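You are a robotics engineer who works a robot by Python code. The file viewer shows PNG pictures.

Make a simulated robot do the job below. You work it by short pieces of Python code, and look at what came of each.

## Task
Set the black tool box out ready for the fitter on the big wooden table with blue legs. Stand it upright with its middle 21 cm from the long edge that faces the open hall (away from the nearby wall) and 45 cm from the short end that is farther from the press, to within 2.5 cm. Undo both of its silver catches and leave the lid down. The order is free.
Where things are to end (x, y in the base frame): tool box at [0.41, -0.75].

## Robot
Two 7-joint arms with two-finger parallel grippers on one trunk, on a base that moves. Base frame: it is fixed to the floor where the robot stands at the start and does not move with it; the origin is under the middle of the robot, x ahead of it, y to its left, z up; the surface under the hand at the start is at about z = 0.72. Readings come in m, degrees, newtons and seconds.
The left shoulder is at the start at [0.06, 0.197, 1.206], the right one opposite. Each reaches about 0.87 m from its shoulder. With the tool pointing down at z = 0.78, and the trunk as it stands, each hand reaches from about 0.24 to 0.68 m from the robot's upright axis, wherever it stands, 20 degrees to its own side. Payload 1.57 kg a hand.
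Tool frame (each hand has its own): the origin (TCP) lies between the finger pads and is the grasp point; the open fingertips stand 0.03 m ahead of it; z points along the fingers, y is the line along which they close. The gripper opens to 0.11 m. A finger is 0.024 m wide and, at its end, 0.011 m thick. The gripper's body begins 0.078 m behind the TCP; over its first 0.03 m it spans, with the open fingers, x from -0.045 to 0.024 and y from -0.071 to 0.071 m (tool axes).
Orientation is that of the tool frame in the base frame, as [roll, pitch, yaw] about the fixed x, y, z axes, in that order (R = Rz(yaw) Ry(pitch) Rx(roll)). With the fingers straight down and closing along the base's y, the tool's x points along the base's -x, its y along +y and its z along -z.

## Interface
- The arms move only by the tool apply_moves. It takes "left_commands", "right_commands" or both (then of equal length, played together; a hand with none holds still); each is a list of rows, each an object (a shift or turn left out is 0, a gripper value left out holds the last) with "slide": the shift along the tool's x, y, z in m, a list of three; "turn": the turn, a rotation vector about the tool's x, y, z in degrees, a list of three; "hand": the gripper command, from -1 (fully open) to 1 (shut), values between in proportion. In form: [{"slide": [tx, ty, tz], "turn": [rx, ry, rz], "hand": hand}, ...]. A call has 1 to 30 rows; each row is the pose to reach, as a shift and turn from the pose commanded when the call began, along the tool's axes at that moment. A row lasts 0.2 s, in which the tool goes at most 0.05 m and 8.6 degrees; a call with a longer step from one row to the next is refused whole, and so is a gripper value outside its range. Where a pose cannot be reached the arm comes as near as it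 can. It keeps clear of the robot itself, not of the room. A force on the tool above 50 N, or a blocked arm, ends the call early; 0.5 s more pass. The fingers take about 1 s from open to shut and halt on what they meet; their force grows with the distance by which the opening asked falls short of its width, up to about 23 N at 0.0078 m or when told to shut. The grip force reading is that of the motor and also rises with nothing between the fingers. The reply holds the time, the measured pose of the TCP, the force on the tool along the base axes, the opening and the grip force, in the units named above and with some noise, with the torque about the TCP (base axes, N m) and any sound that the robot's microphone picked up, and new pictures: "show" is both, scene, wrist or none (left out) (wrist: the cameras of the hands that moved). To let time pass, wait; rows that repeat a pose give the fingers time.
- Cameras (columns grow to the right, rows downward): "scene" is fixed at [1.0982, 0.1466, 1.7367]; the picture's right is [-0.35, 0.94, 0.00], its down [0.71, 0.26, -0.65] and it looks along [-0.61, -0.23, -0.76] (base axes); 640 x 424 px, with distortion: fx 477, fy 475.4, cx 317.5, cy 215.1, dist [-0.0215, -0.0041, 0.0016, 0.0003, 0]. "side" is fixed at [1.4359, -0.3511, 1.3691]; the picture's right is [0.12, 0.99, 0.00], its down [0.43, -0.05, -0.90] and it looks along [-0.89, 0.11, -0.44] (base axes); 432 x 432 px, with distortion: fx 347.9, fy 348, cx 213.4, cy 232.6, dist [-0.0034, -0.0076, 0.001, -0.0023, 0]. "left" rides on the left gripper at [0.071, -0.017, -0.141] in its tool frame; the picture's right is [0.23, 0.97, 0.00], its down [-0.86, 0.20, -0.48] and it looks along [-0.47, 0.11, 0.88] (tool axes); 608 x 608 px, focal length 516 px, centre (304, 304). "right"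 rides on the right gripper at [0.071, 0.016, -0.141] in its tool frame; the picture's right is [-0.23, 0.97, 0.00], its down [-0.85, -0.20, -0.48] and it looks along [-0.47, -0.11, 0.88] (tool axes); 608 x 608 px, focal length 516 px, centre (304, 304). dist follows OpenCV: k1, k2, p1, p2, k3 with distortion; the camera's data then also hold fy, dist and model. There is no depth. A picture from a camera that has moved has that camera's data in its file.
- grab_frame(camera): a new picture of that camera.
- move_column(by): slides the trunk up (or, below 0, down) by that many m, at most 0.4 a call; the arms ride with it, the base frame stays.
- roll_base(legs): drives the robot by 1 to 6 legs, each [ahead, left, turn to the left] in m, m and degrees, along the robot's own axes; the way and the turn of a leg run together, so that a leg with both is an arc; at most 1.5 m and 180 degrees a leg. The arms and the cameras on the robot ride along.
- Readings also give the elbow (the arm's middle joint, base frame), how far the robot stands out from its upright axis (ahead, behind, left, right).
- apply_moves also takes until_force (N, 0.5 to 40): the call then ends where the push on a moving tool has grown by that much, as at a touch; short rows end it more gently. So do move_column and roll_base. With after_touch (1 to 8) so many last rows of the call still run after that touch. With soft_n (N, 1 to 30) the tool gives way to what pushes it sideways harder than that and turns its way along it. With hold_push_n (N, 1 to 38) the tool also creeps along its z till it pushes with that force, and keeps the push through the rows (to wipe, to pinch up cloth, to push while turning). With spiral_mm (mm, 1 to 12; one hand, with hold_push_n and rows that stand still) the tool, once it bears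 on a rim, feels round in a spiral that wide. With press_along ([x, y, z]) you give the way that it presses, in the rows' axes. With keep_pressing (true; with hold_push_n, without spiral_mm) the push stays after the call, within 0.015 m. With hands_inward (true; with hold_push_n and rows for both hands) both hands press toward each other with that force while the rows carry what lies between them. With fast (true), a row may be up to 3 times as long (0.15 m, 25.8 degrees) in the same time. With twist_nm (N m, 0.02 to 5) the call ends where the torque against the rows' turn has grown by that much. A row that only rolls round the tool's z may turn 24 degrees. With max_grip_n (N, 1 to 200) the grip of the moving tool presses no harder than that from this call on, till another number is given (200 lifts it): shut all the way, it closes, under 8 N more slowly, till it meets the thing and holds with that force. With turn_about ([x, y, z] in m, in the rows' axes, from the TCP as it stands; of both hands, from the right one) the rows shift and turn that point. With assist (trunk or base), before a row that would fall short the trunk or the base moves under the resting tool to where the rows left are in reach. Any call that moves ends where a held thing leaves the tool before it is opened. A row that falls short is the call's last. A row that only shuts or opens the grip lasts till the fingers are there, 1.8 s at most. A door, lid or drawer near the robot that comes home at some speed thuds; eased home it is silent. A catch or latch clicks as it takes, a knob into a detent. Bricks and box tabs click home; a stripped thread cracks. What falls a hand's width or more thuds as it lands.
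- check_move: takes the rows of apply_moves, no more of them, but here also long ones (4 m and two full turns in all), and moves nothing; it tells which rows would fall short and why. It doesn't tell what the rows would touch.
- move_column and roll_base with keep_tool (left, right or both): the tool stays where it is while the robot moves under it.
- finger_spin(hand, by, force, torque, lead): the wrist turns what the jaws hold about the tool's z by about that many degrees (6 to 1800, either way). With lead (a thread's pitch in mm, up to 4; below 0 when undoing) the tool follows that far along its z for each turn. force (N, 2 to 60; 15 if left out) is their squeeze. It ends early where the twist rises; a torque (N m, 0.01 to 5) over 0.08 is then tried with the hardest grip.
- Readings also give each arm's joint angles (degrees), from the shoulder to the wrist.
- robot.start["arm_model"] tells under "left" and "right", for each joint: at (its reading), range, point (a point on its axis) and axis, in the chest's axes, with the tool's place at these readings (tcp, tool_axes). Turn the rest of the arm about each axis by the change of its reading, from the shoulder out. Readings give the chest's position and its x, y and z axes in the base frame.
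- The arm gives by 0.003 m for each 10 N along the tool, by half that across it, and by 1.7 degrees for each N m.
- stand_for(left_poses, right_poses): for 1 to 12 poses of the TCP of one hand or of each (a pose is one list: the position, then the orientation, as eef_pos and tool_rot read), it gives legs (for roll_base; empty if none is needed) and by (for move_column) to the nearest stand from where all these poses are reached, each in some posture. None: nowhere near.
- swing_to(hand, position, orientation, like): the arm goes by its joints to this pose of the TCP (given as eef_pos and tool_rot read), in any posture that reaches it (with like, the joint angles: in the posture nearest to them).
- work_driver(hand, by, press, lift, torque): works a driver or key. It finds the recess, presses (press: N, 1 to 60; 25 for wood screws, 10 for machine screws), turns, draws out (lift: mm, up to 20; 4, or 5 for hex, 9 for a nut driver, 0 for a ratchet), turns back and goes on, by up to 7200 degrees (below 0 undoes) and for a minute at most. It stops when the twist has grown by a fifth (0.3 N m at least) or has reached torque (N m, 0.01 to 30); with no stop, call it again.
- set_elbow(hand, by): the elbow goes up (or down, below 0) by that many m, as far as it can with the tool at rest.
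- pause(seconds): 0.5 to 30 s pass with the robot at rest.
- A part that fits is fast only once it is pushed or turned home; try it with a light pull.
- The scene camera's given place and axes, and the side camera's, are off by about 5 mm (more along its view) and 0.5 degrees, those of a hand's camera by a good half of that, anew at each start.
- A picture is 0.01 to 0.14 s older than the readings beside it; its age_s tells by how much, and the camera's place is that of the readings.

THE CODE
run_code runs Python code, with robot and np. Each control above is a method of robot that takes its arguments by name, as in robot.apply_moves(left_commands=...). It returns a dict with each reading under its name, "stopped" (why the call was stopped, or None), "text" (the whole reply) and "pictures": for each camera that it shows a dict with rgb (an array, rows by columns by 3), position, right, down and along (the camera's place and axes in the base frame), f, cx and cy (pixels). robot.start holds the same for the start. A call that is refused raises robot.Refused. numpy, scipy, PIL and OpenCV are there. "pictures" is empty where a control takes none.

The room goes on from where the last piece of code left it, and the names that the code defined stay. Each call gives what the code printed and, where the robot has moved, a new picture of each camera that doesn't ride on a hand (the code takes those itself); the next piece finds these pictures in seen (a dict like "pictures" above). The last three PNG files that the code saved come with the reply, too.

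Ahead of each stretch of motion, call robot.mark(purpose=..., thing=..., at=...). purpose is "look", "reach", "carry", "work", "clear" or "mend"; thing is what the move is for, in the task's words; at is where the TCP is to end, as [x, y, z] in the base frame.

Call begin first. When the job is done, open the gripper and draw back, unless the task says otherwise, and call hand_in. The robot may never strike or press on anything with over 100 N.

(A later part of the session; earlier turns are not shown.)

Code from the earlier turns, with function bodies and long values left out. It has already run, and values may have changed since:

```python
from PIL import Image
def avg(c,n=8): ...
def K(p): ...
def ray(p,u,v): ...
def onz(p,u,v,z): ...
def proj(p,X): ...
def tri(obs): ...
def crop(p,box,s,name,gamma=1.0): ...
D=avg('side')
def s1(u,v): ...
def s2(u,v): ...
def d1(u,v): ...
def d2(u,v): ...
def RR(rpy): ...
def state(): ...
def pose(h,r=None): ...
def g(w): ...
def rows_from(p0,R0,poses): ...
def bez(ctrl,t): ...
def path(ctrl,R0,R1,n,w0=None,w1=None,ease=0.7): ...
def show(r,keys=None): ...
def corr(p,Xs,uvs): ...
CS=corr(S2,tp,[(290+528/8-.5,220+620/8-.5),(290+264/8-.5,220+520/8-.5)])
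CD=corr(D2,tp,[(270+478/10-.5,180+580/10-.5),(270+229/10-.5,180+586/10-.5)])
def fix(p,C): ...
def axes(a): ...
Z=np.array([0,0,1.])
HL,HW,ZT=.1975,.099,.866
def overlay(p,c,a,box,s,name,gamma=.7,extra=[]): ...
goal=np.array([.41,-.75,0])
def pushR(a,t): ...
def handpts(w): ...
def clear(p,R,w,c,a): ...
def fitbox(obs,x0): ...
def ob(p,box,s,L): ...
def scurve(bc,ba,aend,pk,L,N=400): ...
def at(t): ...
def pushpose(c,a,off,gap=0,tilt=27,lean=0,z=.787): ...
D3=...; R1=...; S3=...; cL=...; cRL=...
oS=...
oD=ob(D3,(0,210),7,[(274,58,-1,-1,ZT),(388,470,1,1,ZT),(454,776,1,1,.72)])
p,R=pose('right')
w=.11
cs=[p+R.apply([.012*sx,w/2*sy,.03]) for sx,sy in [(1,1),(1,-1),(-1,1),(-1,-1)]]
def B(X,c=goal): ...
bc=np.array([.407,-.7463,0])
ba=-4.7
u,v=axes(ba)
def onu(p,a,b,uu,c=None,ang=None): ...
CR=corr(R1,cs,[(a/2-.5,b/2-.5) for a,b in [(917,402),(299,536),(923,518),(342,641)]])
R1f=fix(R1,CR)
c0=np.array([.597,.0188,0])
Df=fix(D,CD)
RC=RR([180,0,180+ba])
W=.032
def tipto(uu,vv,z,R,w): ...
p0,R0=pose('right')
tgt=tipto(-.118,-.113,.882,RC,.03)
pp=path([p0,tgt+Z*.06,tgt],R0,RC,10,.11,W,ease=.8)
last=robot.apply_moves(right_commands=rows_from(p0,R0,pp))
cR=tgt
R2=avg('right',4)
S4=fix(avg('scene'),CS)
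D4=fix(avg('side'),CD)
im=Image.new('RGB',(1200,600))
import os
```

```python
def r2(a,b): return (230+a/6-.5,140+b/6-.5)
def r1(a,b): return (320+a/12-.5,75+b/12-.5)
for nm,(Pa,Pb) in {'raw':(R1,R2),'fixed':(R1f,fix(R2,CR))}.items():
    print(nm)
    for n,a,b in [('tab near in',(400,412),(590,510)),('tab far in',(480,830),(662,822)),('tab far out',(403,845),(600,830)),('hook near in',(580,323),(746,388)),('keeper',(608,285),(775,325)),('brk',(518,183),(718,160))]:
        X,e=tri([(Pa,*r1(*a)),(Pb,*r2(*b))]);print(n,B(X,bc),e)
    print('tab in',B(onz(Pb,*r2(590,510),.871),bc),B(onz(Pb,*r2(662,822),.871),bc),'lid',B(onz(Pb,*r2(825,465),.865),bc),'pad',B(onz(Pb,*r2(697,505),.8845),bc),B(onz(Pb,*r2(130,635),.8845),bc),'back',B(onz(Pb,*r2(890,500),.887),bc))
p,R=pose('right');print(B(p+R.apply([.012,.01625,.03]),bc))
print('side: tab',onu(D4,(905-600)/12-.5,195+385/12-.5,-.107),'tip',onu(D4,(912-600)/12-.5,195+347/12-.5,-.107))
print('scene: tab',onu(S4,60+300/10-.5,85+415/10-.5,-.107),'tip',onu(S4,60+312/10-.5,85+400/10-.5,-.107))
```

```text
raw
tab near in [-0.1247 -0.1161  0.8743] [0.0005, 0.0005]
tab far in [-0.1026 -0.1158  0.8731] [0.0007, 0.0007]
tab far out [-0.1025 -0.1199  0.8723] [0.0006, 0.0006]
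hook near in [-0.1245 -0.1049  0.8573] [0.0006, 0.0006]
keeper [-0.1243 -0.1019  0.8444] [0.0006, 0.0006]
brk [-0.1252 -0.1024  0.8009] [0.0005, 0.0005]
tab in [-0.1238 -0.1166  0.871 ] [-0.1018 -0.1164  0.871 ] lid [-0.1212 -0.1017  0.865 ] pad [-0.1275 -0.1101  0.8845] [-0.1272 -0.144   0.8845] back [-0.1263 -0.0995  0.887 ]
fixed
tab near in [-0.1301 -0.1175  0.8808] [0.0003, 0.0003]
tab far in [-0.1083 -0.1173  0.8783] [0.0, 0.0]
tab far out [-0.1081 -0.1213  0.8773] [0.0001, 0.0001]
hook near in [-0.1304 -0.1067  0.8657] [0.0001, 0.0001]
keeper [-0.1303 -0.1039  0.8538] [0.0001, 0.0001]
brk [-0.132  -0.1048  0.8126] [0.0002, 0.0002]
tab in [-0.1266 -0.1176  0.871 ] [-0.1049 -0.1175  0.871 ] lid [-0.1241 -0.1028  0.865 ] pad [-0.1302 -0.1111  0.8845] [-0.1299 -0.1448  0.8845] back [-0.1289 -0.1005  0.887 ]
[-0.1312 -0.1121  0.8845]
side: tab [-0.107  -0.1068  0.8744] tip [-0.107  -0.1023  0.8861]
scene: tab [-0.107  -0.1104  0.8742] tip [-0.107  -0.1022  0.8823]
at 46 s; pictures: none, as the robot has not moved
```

```python
W=.0325;HV,HZ=-.120,.7955
def arc(uu,th,R=RC,hv=None):
    r=np.interp(th,[0,30,90],[.0665,.068,.073]);t=np.radians(th)
    return (tipto(uu,(HV if hv is None else hv)-r*np.sin(t)+.002*np.cos(t),HZ+r*np.cos(t)+.002*np.sin(t),R,W),R,None)
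UU=-.1165
pp=[(tipto(UU,-.1162,z,RC,W),RC,None) for z in (.876,.869,.862)]+[arc(UU,th) for th in (2,6,10,14,18)]
robot.mark(purpose='work',thing='near silver catch',at=arc(UU,85)[0].tolist())
last=robot.apply_moves(right_commands=rows_from(cR,RC,pp),until_force=5);show(last)
cR=pp[-1][0];p,R=pose('right');print(B(p+R.apply([0,W/2,.03]),bc))
R3=avg('right',3);crop(R3,(0,0,608,608),2,'r.png',.7)
```

```text
time: 48.4
left_eef_pos: [0.3888, -0.626, 0.8086]
left_tool_rot: [179.9, -24.5, -94.5]
left_ft_force: [0.0, 4.9, 0.5]
left_torque: [0.13, -0.02, 0.0]
left_grip_width: 0.1076
left_grasp_force: 0.1
left_joint angles: [-8.9, 67.1, 24.6, 98.6, 6.2, 8.5, 101.2]
left_elbow: [0.3281, -0.3756, 1.2986]
right_eef_pos: [0.2778, -0.8914, 0.89]
right_tool_rot: [179.9, 0.0, 175.3]
right_ft_force: [-0.6, 0.6, -0.4]
right_torque: [-0.01, 0.02, 0.01]
right_grip_width: 0.0326
right_grasp_force: 0.1
right_joint angles: [33.6, 38.8, 0.0, 126.3, 0.3, 14.9, -33.5]
right_elbow: [0.1835, -0.8249, 1.4247]
right joints allow a turn about the tool's z of: [270.0, -200.0]
trunk travel left (down, up): [-0.701, 0.289]
robot x, y, heading: [-0.0351, -0.4872, -4.5]
stands out: [0.503, 0.298, 0.289, 0.439]
chest position: [-0.0318, -0.4849, 1.204]
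chest axes: [[0.9971, -0.0758, -0.0023], [0.0758, 0.9971, 0.0004], [0.0023, -0.0005, 1.0]]
[-0.1169 -0.1389  0.86  ]
at 48 s; pictures: scene, side, r.png
```

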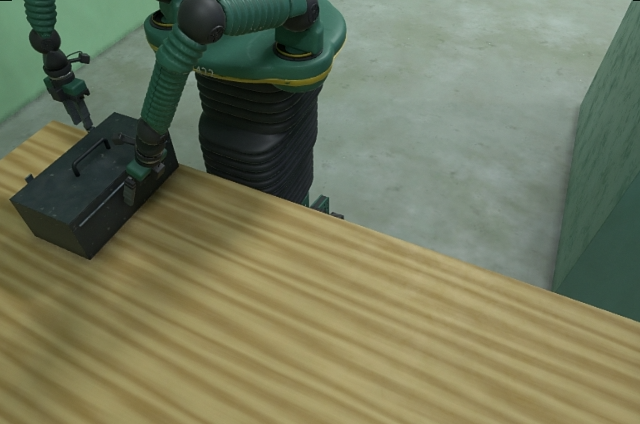

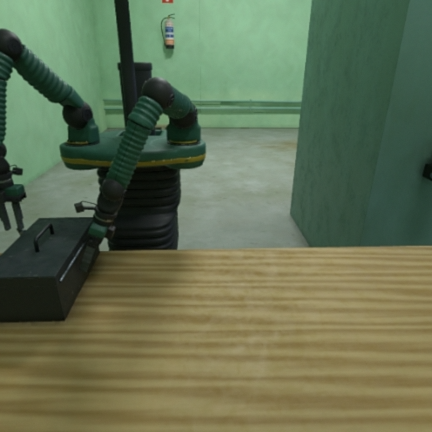

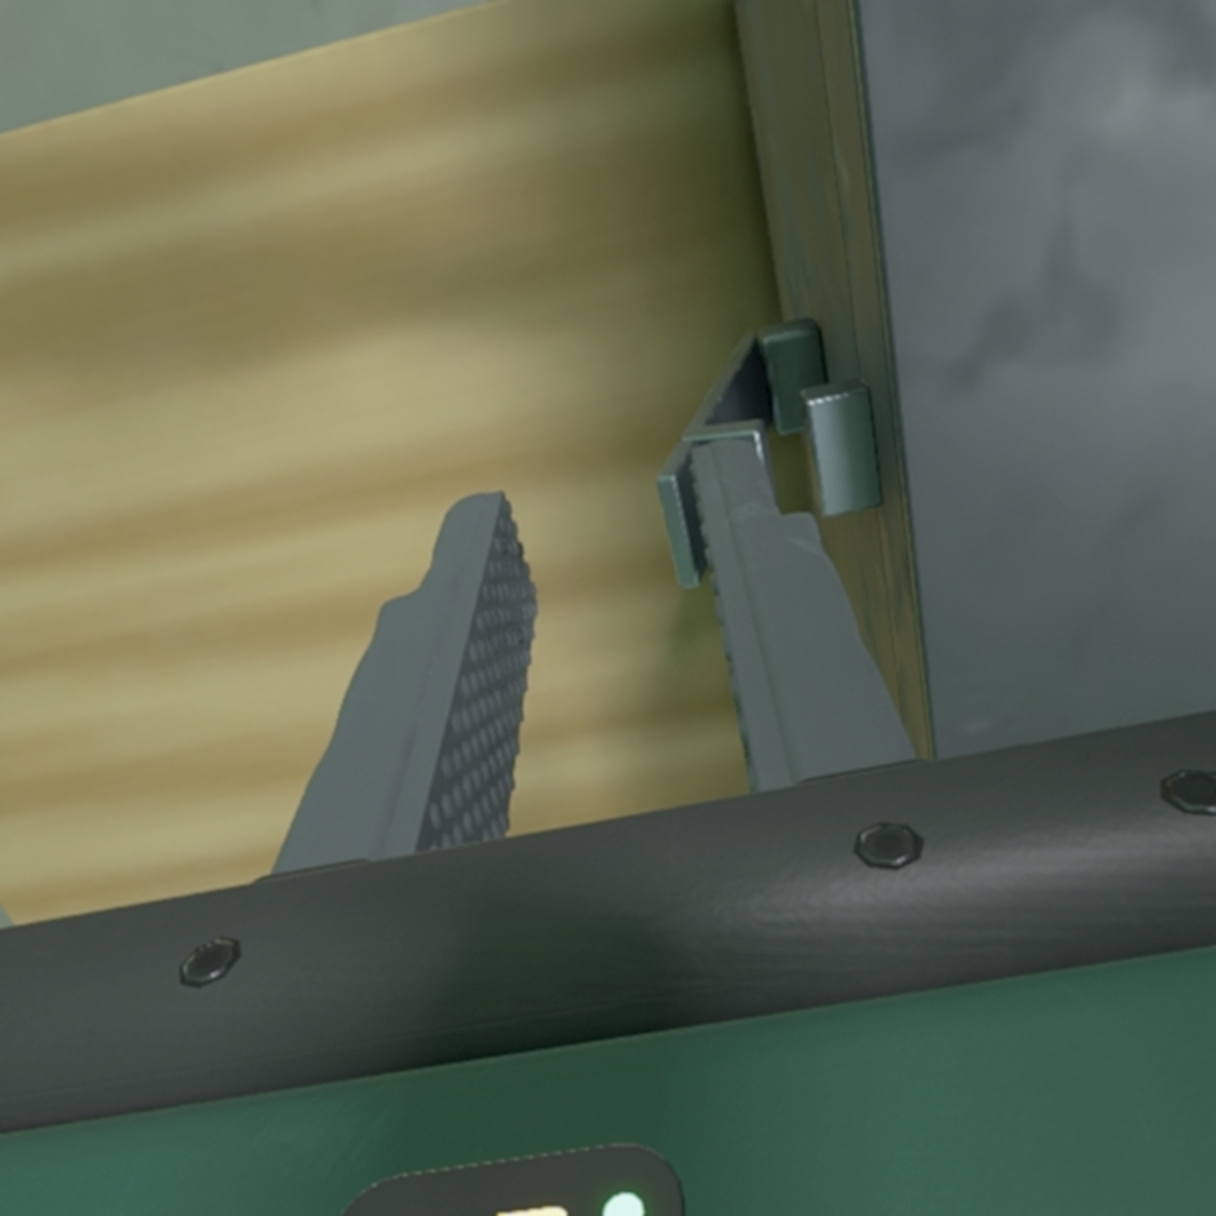

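```python
pp=[arc(UU,th) for th in np.linspace(22,82,15)]
robot.mark(purpose='work',thing='near silver catch',at=pp[-1][0].tolist())
last=robot.apply_moves(right_commands=rows_from(cR,RC,pp),until_force=5);show(last)
cR=pp[-1][0];p,R=pose('right');print(B(p+R.apply([0,W/2,.03]),bc))
R3=avg('right',3);crop(R3,(0,0,608,608),2,'r.png',.7)
```

```text
time: 52.0
left_eef_pos: [0.3889, -0.626, 0.8084]
left_tool_rot: [179.9, -24.5, -94.5]
left_ft_force: [0.6, 5.7, 0.3]
left_torque: [0.12, -0.02, 0.0]
left_grip_width: 0.1076
left_grasp_force: 0.1
left_joint angles: [-8.9, 67.1, 24.6, 98.7, 6.2, 8.5, 101.2]
left_elbow: [0.3281, -0.3756, 1.2986]
right_eef_pos: [0.2734, -0.943, 0.8394]
right_tool_rot: [179.9, -0.1, 175.3]
right_ft_force: [0.0, -0.8, -0.2]
right_torque: [0.0, -0.01, 0.02]
right_grip_width: 0.0325
right_grasp_force: 0.1
right_joint angles: [40.9, 50.2, 0.5, 116.6, -1.8, 13.3, -38.4]
right_elbow: [0.1946, -0.8696, 1.3792]
right joints allow a turn about the tool's z of: [270.0, -190.0]
trunk travel left (down, up): [-0.701, 0.289]
robot x, y, heading: [-0.0351, -0.4872, -4.5]
stands out: [0.503, 0.298, 0.289, 0.491]
chest position: [-0.0317, -0.4852, 1.204]
chest axes: [[0.9971, -0.0757, -0.0025], [0.0757, 0.9971, 0.0007], [0.0024, -0.0009, 1.0]]
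[-0.1171 -0.1907  0.8094]
at 52 s; pictures: scene, side, r.png
```

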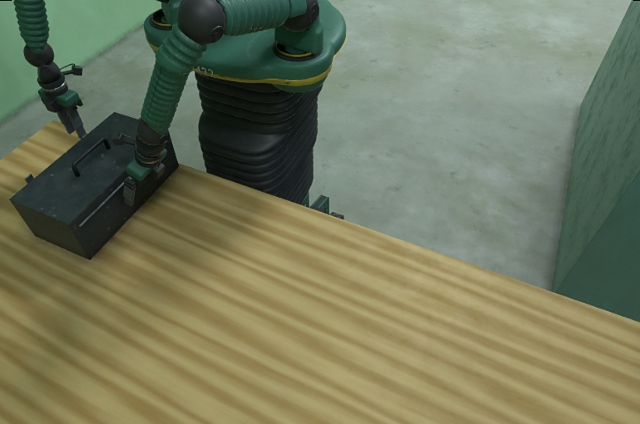

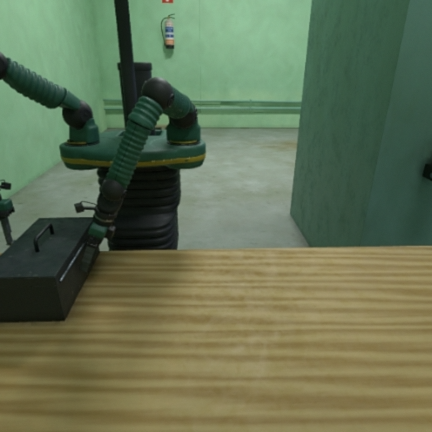

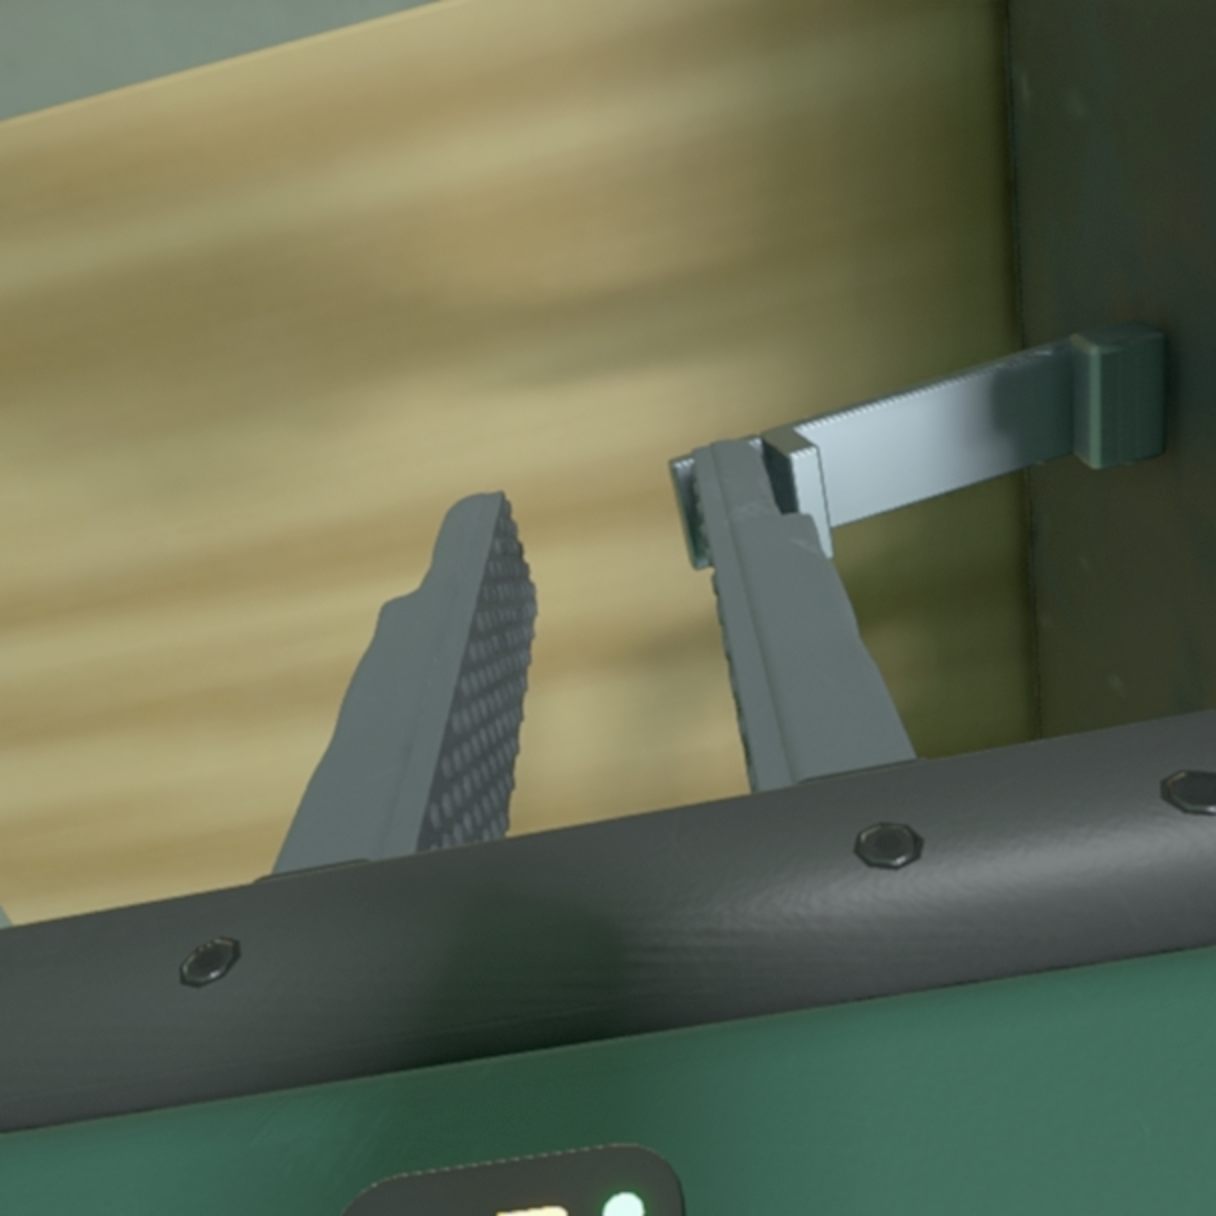

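```python
U2=.1195
tgt=tipto(U2,-.117,.883,RC,W)
ppR=path([cR,cR+Z*.10-v*.003,tgt+Z*.04-u*.02,tgt],RC,RC,14,ease=.7)
tl=cL+v*.14+Z*.17
ppL=path([cL,cL+v*.08+Z*.01,tl],cRL,cRL,14,ease=.8)
chk=robot.check_move(right_commands=rows_from(cR,RC,ppR+[arc(U2,t) for t in (2,30,60,82)]))['text'];print(chk)
if 'every row' in chk:
    robot.mark(purpose='reach',thing='far silver catch',at=tipto(U2,-.117,.862,RC,W).tolist())
    last=robot.apply_moves(right_commands=rows_from(cR,RC,ppR),left_commands=rows_from(cL,cRL,ppL));show(last)
    cR=tgt;cL=tl;p,R=pose('right');print(B(p+R.apply([0,W/2,.03]),bc))
    R4=avg('right',4);crop(R4,(230,140,430,340),6,'r2.png',.7)
```

```text
every row is in reach
time: 55.3
left_eef_pos: [0.3986, -0.488, 0.9798]
left_tool_rot: [-179.9, -24.9, -94.6]
left_ft_force: [0.8, 0.1, 0.1]
left_torque: [0.01, 0.0, 0.0]
left_grip_width: 0.1076
left_grasp_force: 0.0
left_joint angles: [23.1, 38.4, 39.5, 119.0, 3.1, 25.5, 95.9]
left_elbow: [0.2476, -0.2446, 1.4308]
right_eef_pos: [0.514, -0.8906, 0.916]
right_tool_rot: [179.9, -0.1, 175.3]
right_ft_force: [-0.7, 0.0, -0.4]
right_torque: [-0.01, -0.01, 0.02]
right_grip_width: 0.0325
right_grasp_force: 0.1
right_joint angles: [17.8, 58.9, -0.3, 71.8, 0.4, 49.3, -17.8]
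right_elbow: [0.2724, -0.79, 1.336]
left joints allow a turn about the tool's z of: [330.0, -120.0]
right joints allow a turn about the tool's z of: [220.0, -180.0]
trunk travel left (down, up): [-0.701, 0.289]
robot x, y, heading: [-0.0351, -0.4872, -4.5]
stands out: [0.63, 0.298, 0.325, 0.421]
chest position: [-0.0314, -0.485, 1.2041]
chest axes: [[0.9971, -0.0757, -0.0027], [0.0757, 0.9971, 0.0007], [0.0026, -0.0009, 1.0]]
[ 0.1184 -0.1187  0.886 ]
at 55 s; pictures: scene, side, r2.png
```

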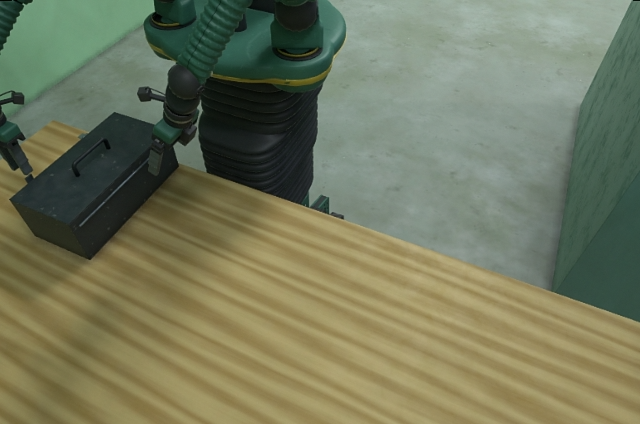

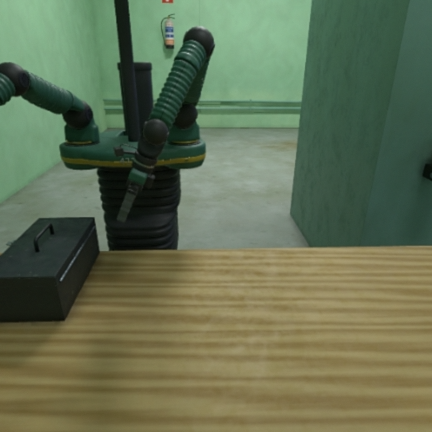

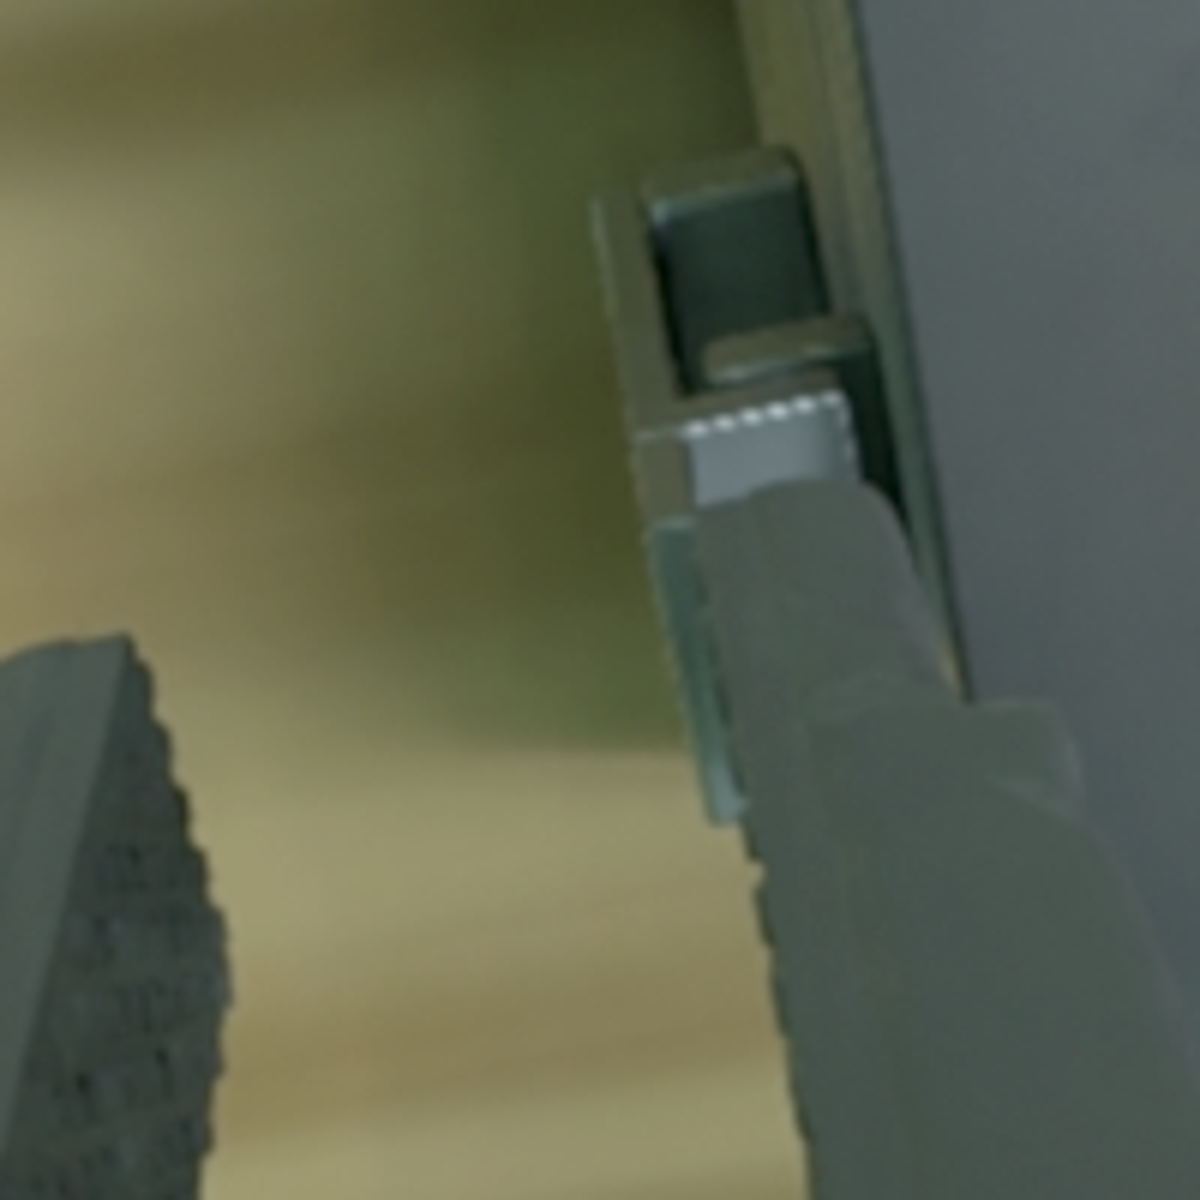

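```python
pp=[(tipto(U2,vv,z,RC,W),RC,None) for vv,z in ((-.1148,.877),(-.115,.869),(-.1155,.862))]+[arc(U2,th,hv=-.1203) for th in np.linspace(2,82,20)]
robot.mark(purpose='work',thing='far silver catch',at=pp[-1][0].tolist())
last=robot.apply_moves(right_commands=rows_from(cR,RC,pp),until_force=5);show(last)
cR=pp[-1][0];p,R=pose('right');print(B(p+R.apply([0,W/2,.03]),bc))
R3=avg('right',3);crop(R3,(0,0,608,608),2,'r.png',.7)
```

```text
time: 61.5
left_eef_pos: [0.3986, -0.4882, 0.9797]
left_tool_rot: [-179.9, -24.9, -94.6]
left_ft_force: [0.1, 0.1, 0.4]
left_torque: [-0.03, -0.01, -0.02]
left_grip_width: 0.1076
left_grasp_force: 0.1
left_joint angles: [23.1, 38.4, 39.5, 118.9, 3.1, 25.5, 95.9]
left_elbow: [0.2476, -0.2446, 1.4308]
right_eef_pos: [0.5086, -0.963, 0.8387]
right_tool_rot: [179.9, 0.0, 175.3]
right_ft_force: [-0.2, 0.6, 0.2]
right_torque: [0.0, 0.0, 0.0]
right_grip_width: 0.0325
right_grasp_force: 0.2
right_joint angles: [24.8, 74.0, 0.0, 56.1, 0.0, 49.9, -24.5]
right_elbow: [0.2782, -0.8334, 1.2567]
right joints allow a turn about the tool's z of: [220.0, -170.0]
trunk travel left (down, up): [-0.701, 0.289]
robot x, y, heading: [-0.0351, -0.4872, -4.5]
stands out: [0.632, 0.298, 0.324, 0.493]
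chest position: [-0.0314, -0.4854, 1.2041]
chest axes: [[0.9971, -0.0758, -0.0027], [0.0758, 0.9971, 0.001], [0.0027, -0.0012, 1.0]]
[ 0.119  -0.1913  0.8087]
at 61 s; pictures: scene, side, r.png
```

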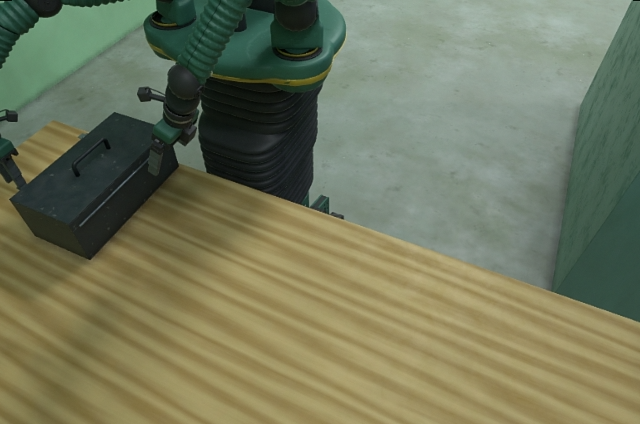

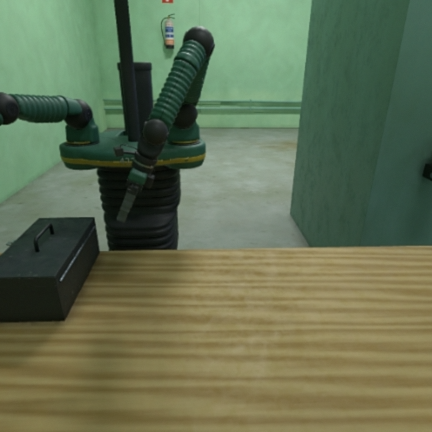

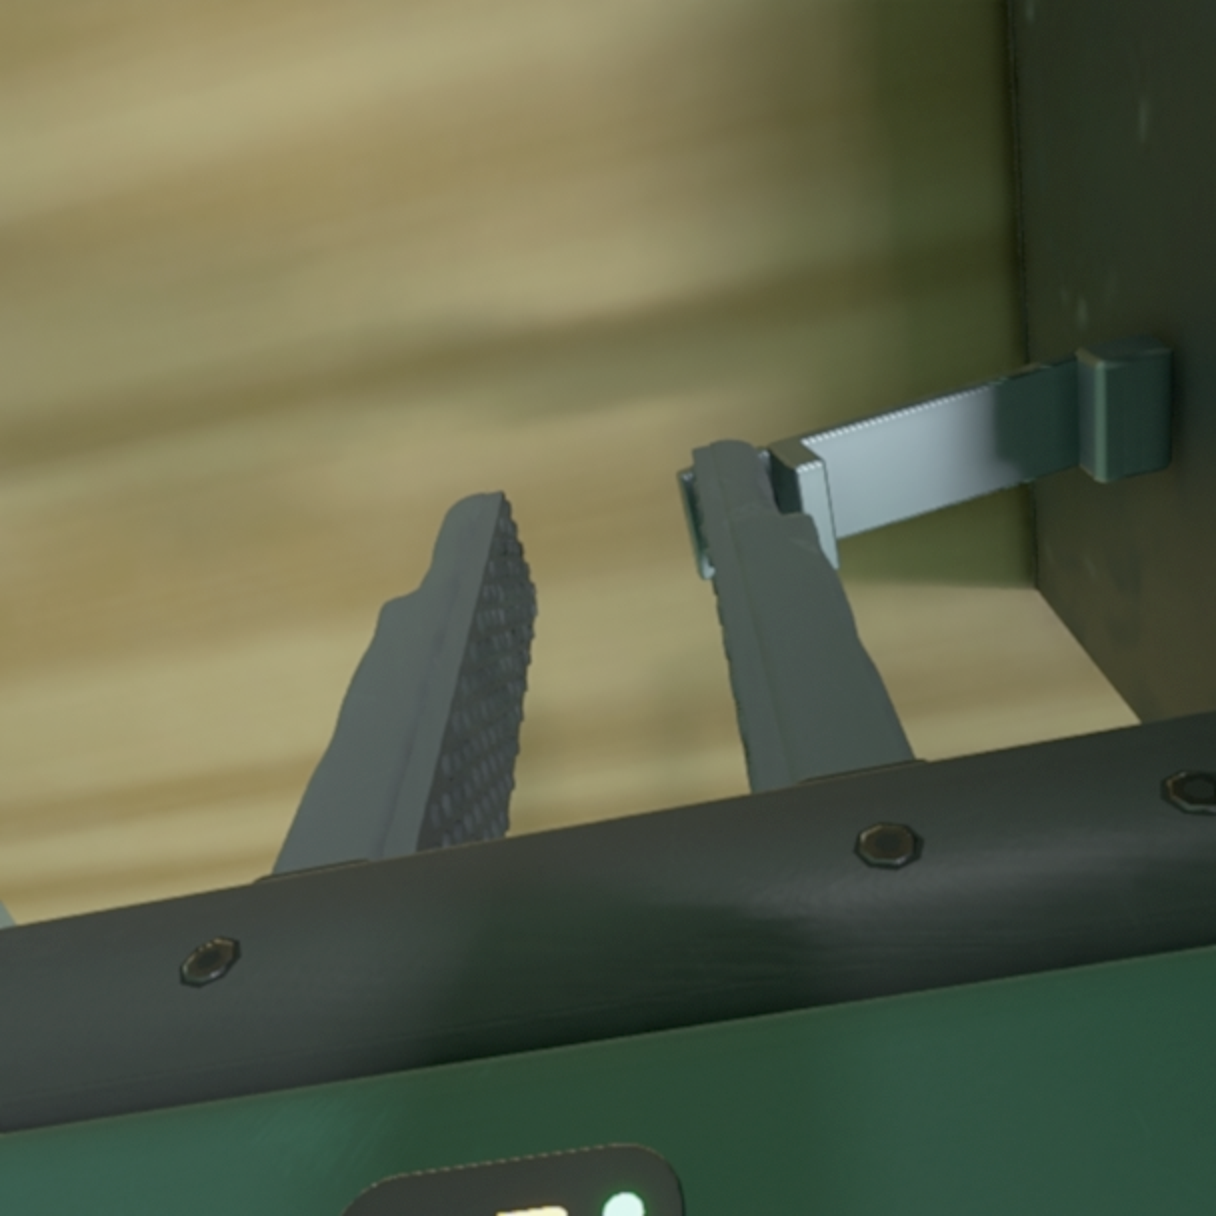

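```python
tgt=np.array([.34,-.905,1.08])
robot.mark(purpose='clear',thing='black tool box',at=tgt.tolist())
pp=path([cR,cR+Z*.17-v*.01,tgt],RC,RC,13,ease=.8)
pp=[(p,R,g(np.interp(p[2],[.88,1.04],[.032,.11]))) for p,R,_ in pp]
last=robot.apply_moves(right_commands=rows_from(cR,RC,pp));show(last)
R5=avg('right',3);crop(R5,(0,0,608,608),2,'r.png',.7)
S5=fix(avg('scene'),CS);D5=fix(avg('side'),CD)
overlay(S5,bc,-4.6,(0,100,210,300),5,'s.png');overlay(D5,bc,-4.6,(0,210,150,330),7,'d.png')
```

```text
time: 64.6
left_eef_pos: [0.3985, -0.4878, 0.9797]
left_tool_rot: [-179.9, -24.9, -94.6]
left_ft_force: [-0.2, 0.1, 0.6]
left_torque: [-0.04, -0.01, -0.02]
left_grip_width: 0.1076
left_grasp_force: 0.1
left_joint angles: [23.0, 38.5, 39.4, 118.7, 3.0, 25.6, 95.9]
left_elbow: [0.2523, -0.2436, 1.4309]
right_eef_pos: [0.3379, -0.905, 1.079]
right_tool_rot: [179.9, 0.1, 175.3]
right_ft_force: [-0.4, 0.1, 0.6]
right_torque: [0.0, 0.01, 0.01]
right_grip_width: 0.1093
right_grasp_force: 0.0
right_joint angles: [29.2, 17.9, -0.4, 110.9, 0.3, 51.1, -29.4]
right_elbow: [0.1185, -0.7581, 1.4929]
right joints allow a turn about the tool's z of: [240.0, -190.0]
trunk travel left (down, up): [-0.701, 0.289]
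robot x, y, heading: [-0.0351, -0.4872, -4.5]
stands out: [0.503, 0.298, 0.325, 0.462]
chest position: [-0.0333, -0.4844, 1.2057]
chest axes: [[0.9971, -0.0758, -0.0019], [0.0758, 0.9971, 0.0006], [0.0019, -0.0007, 1.0]]
at 65 s; pictures: scene, side, r.png, s.png, d.png
```

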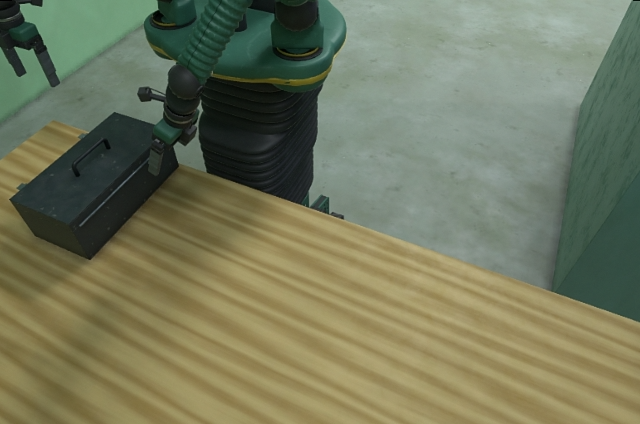

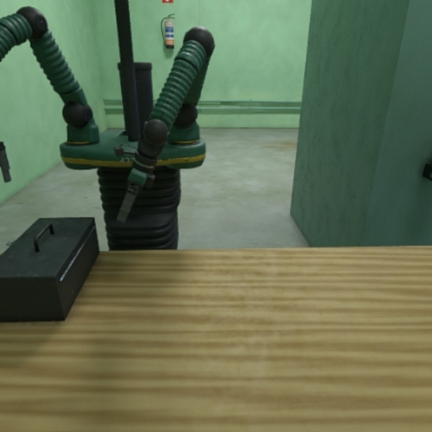

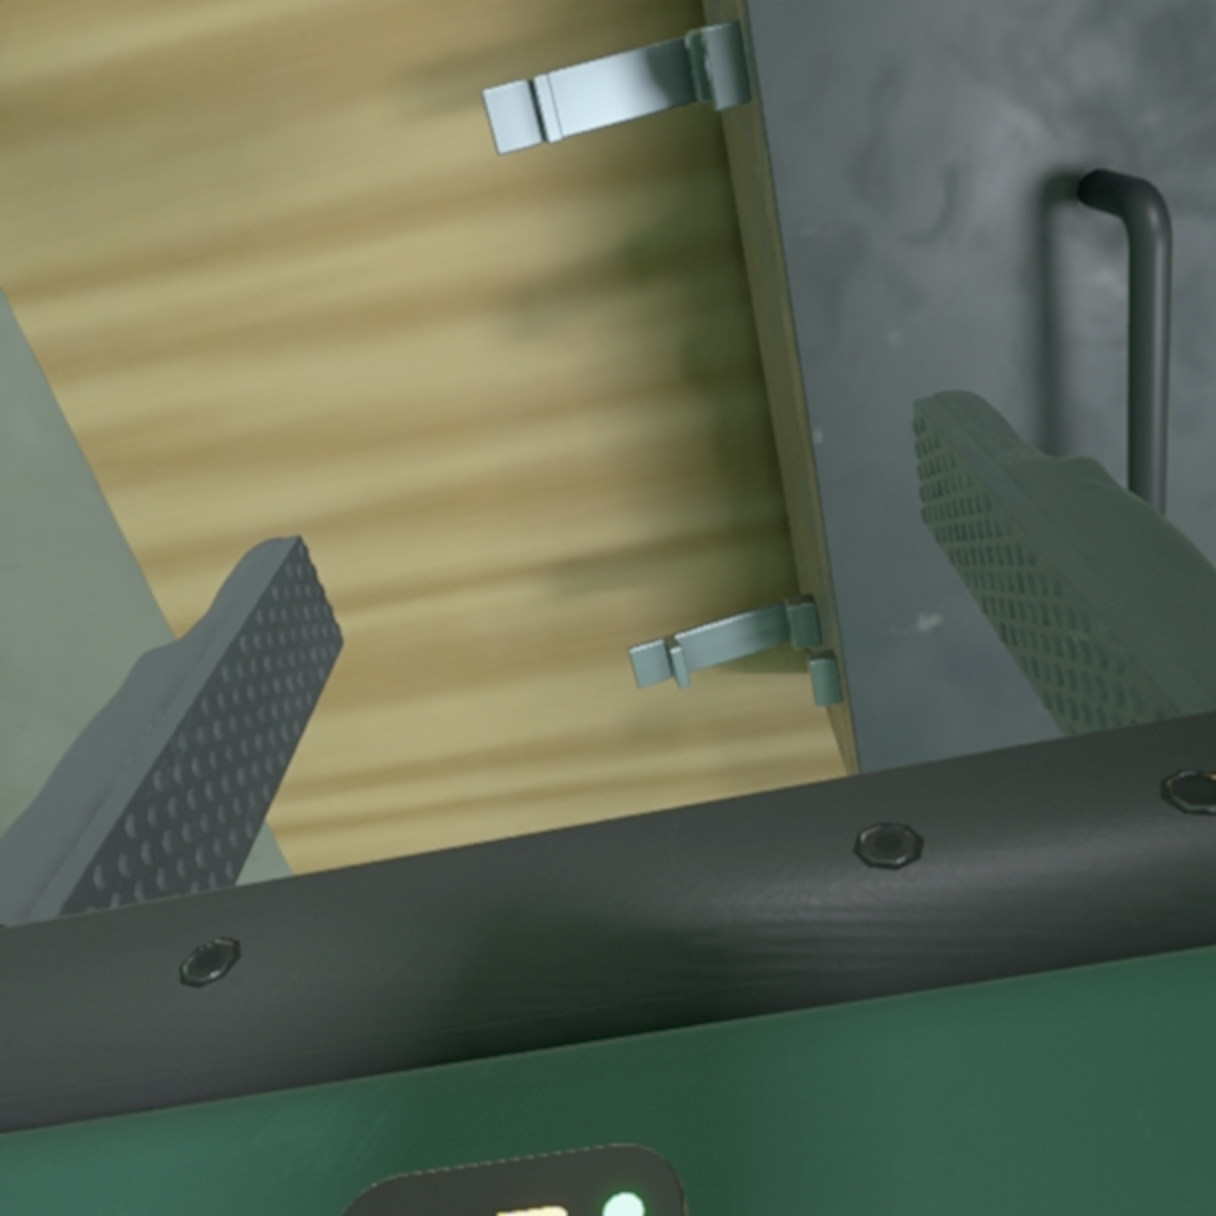

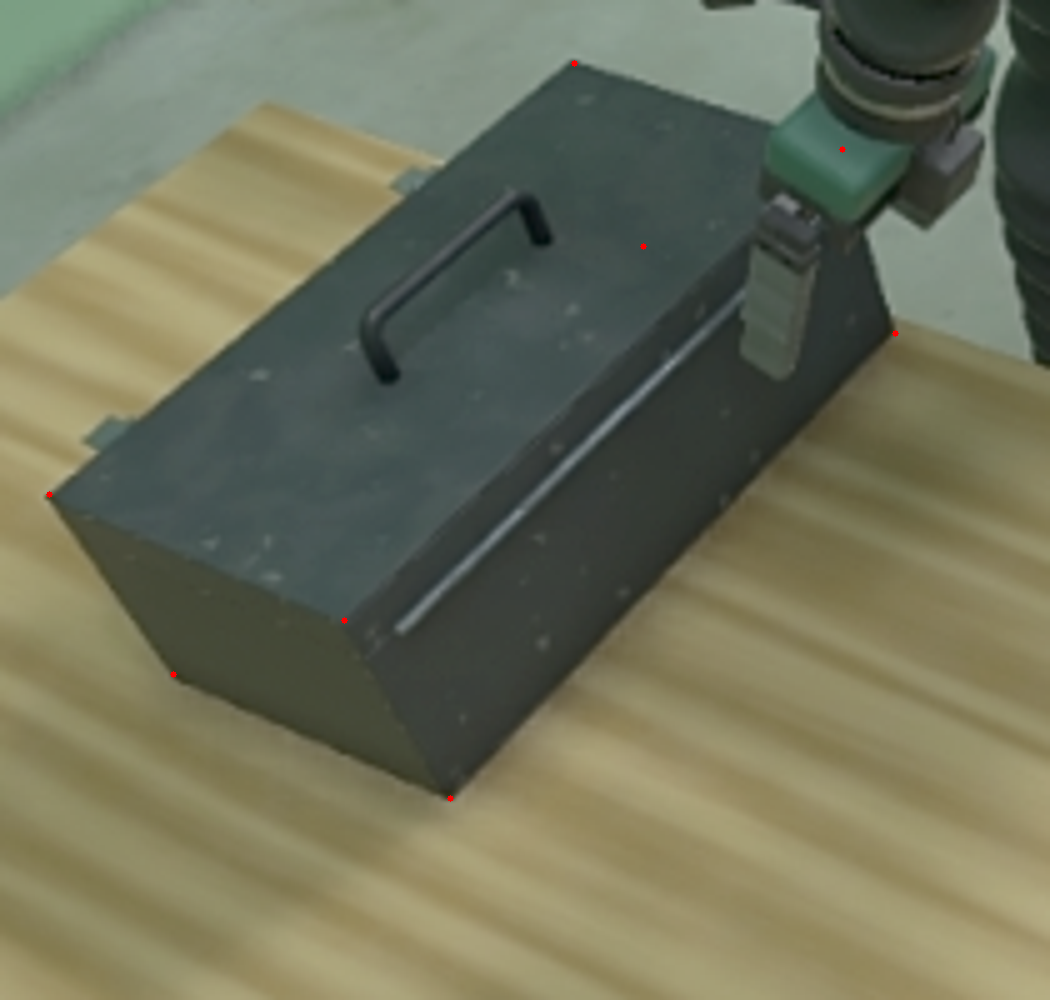

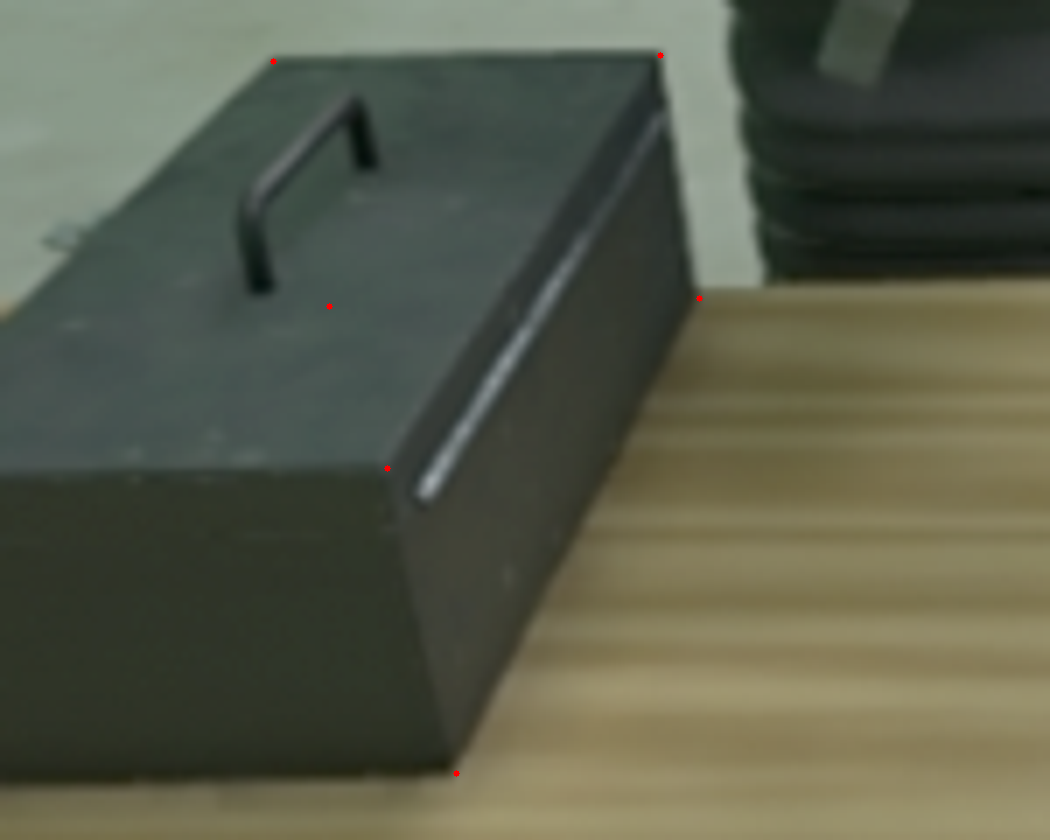

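Request:
hand_in()

```text
Handed in.
```

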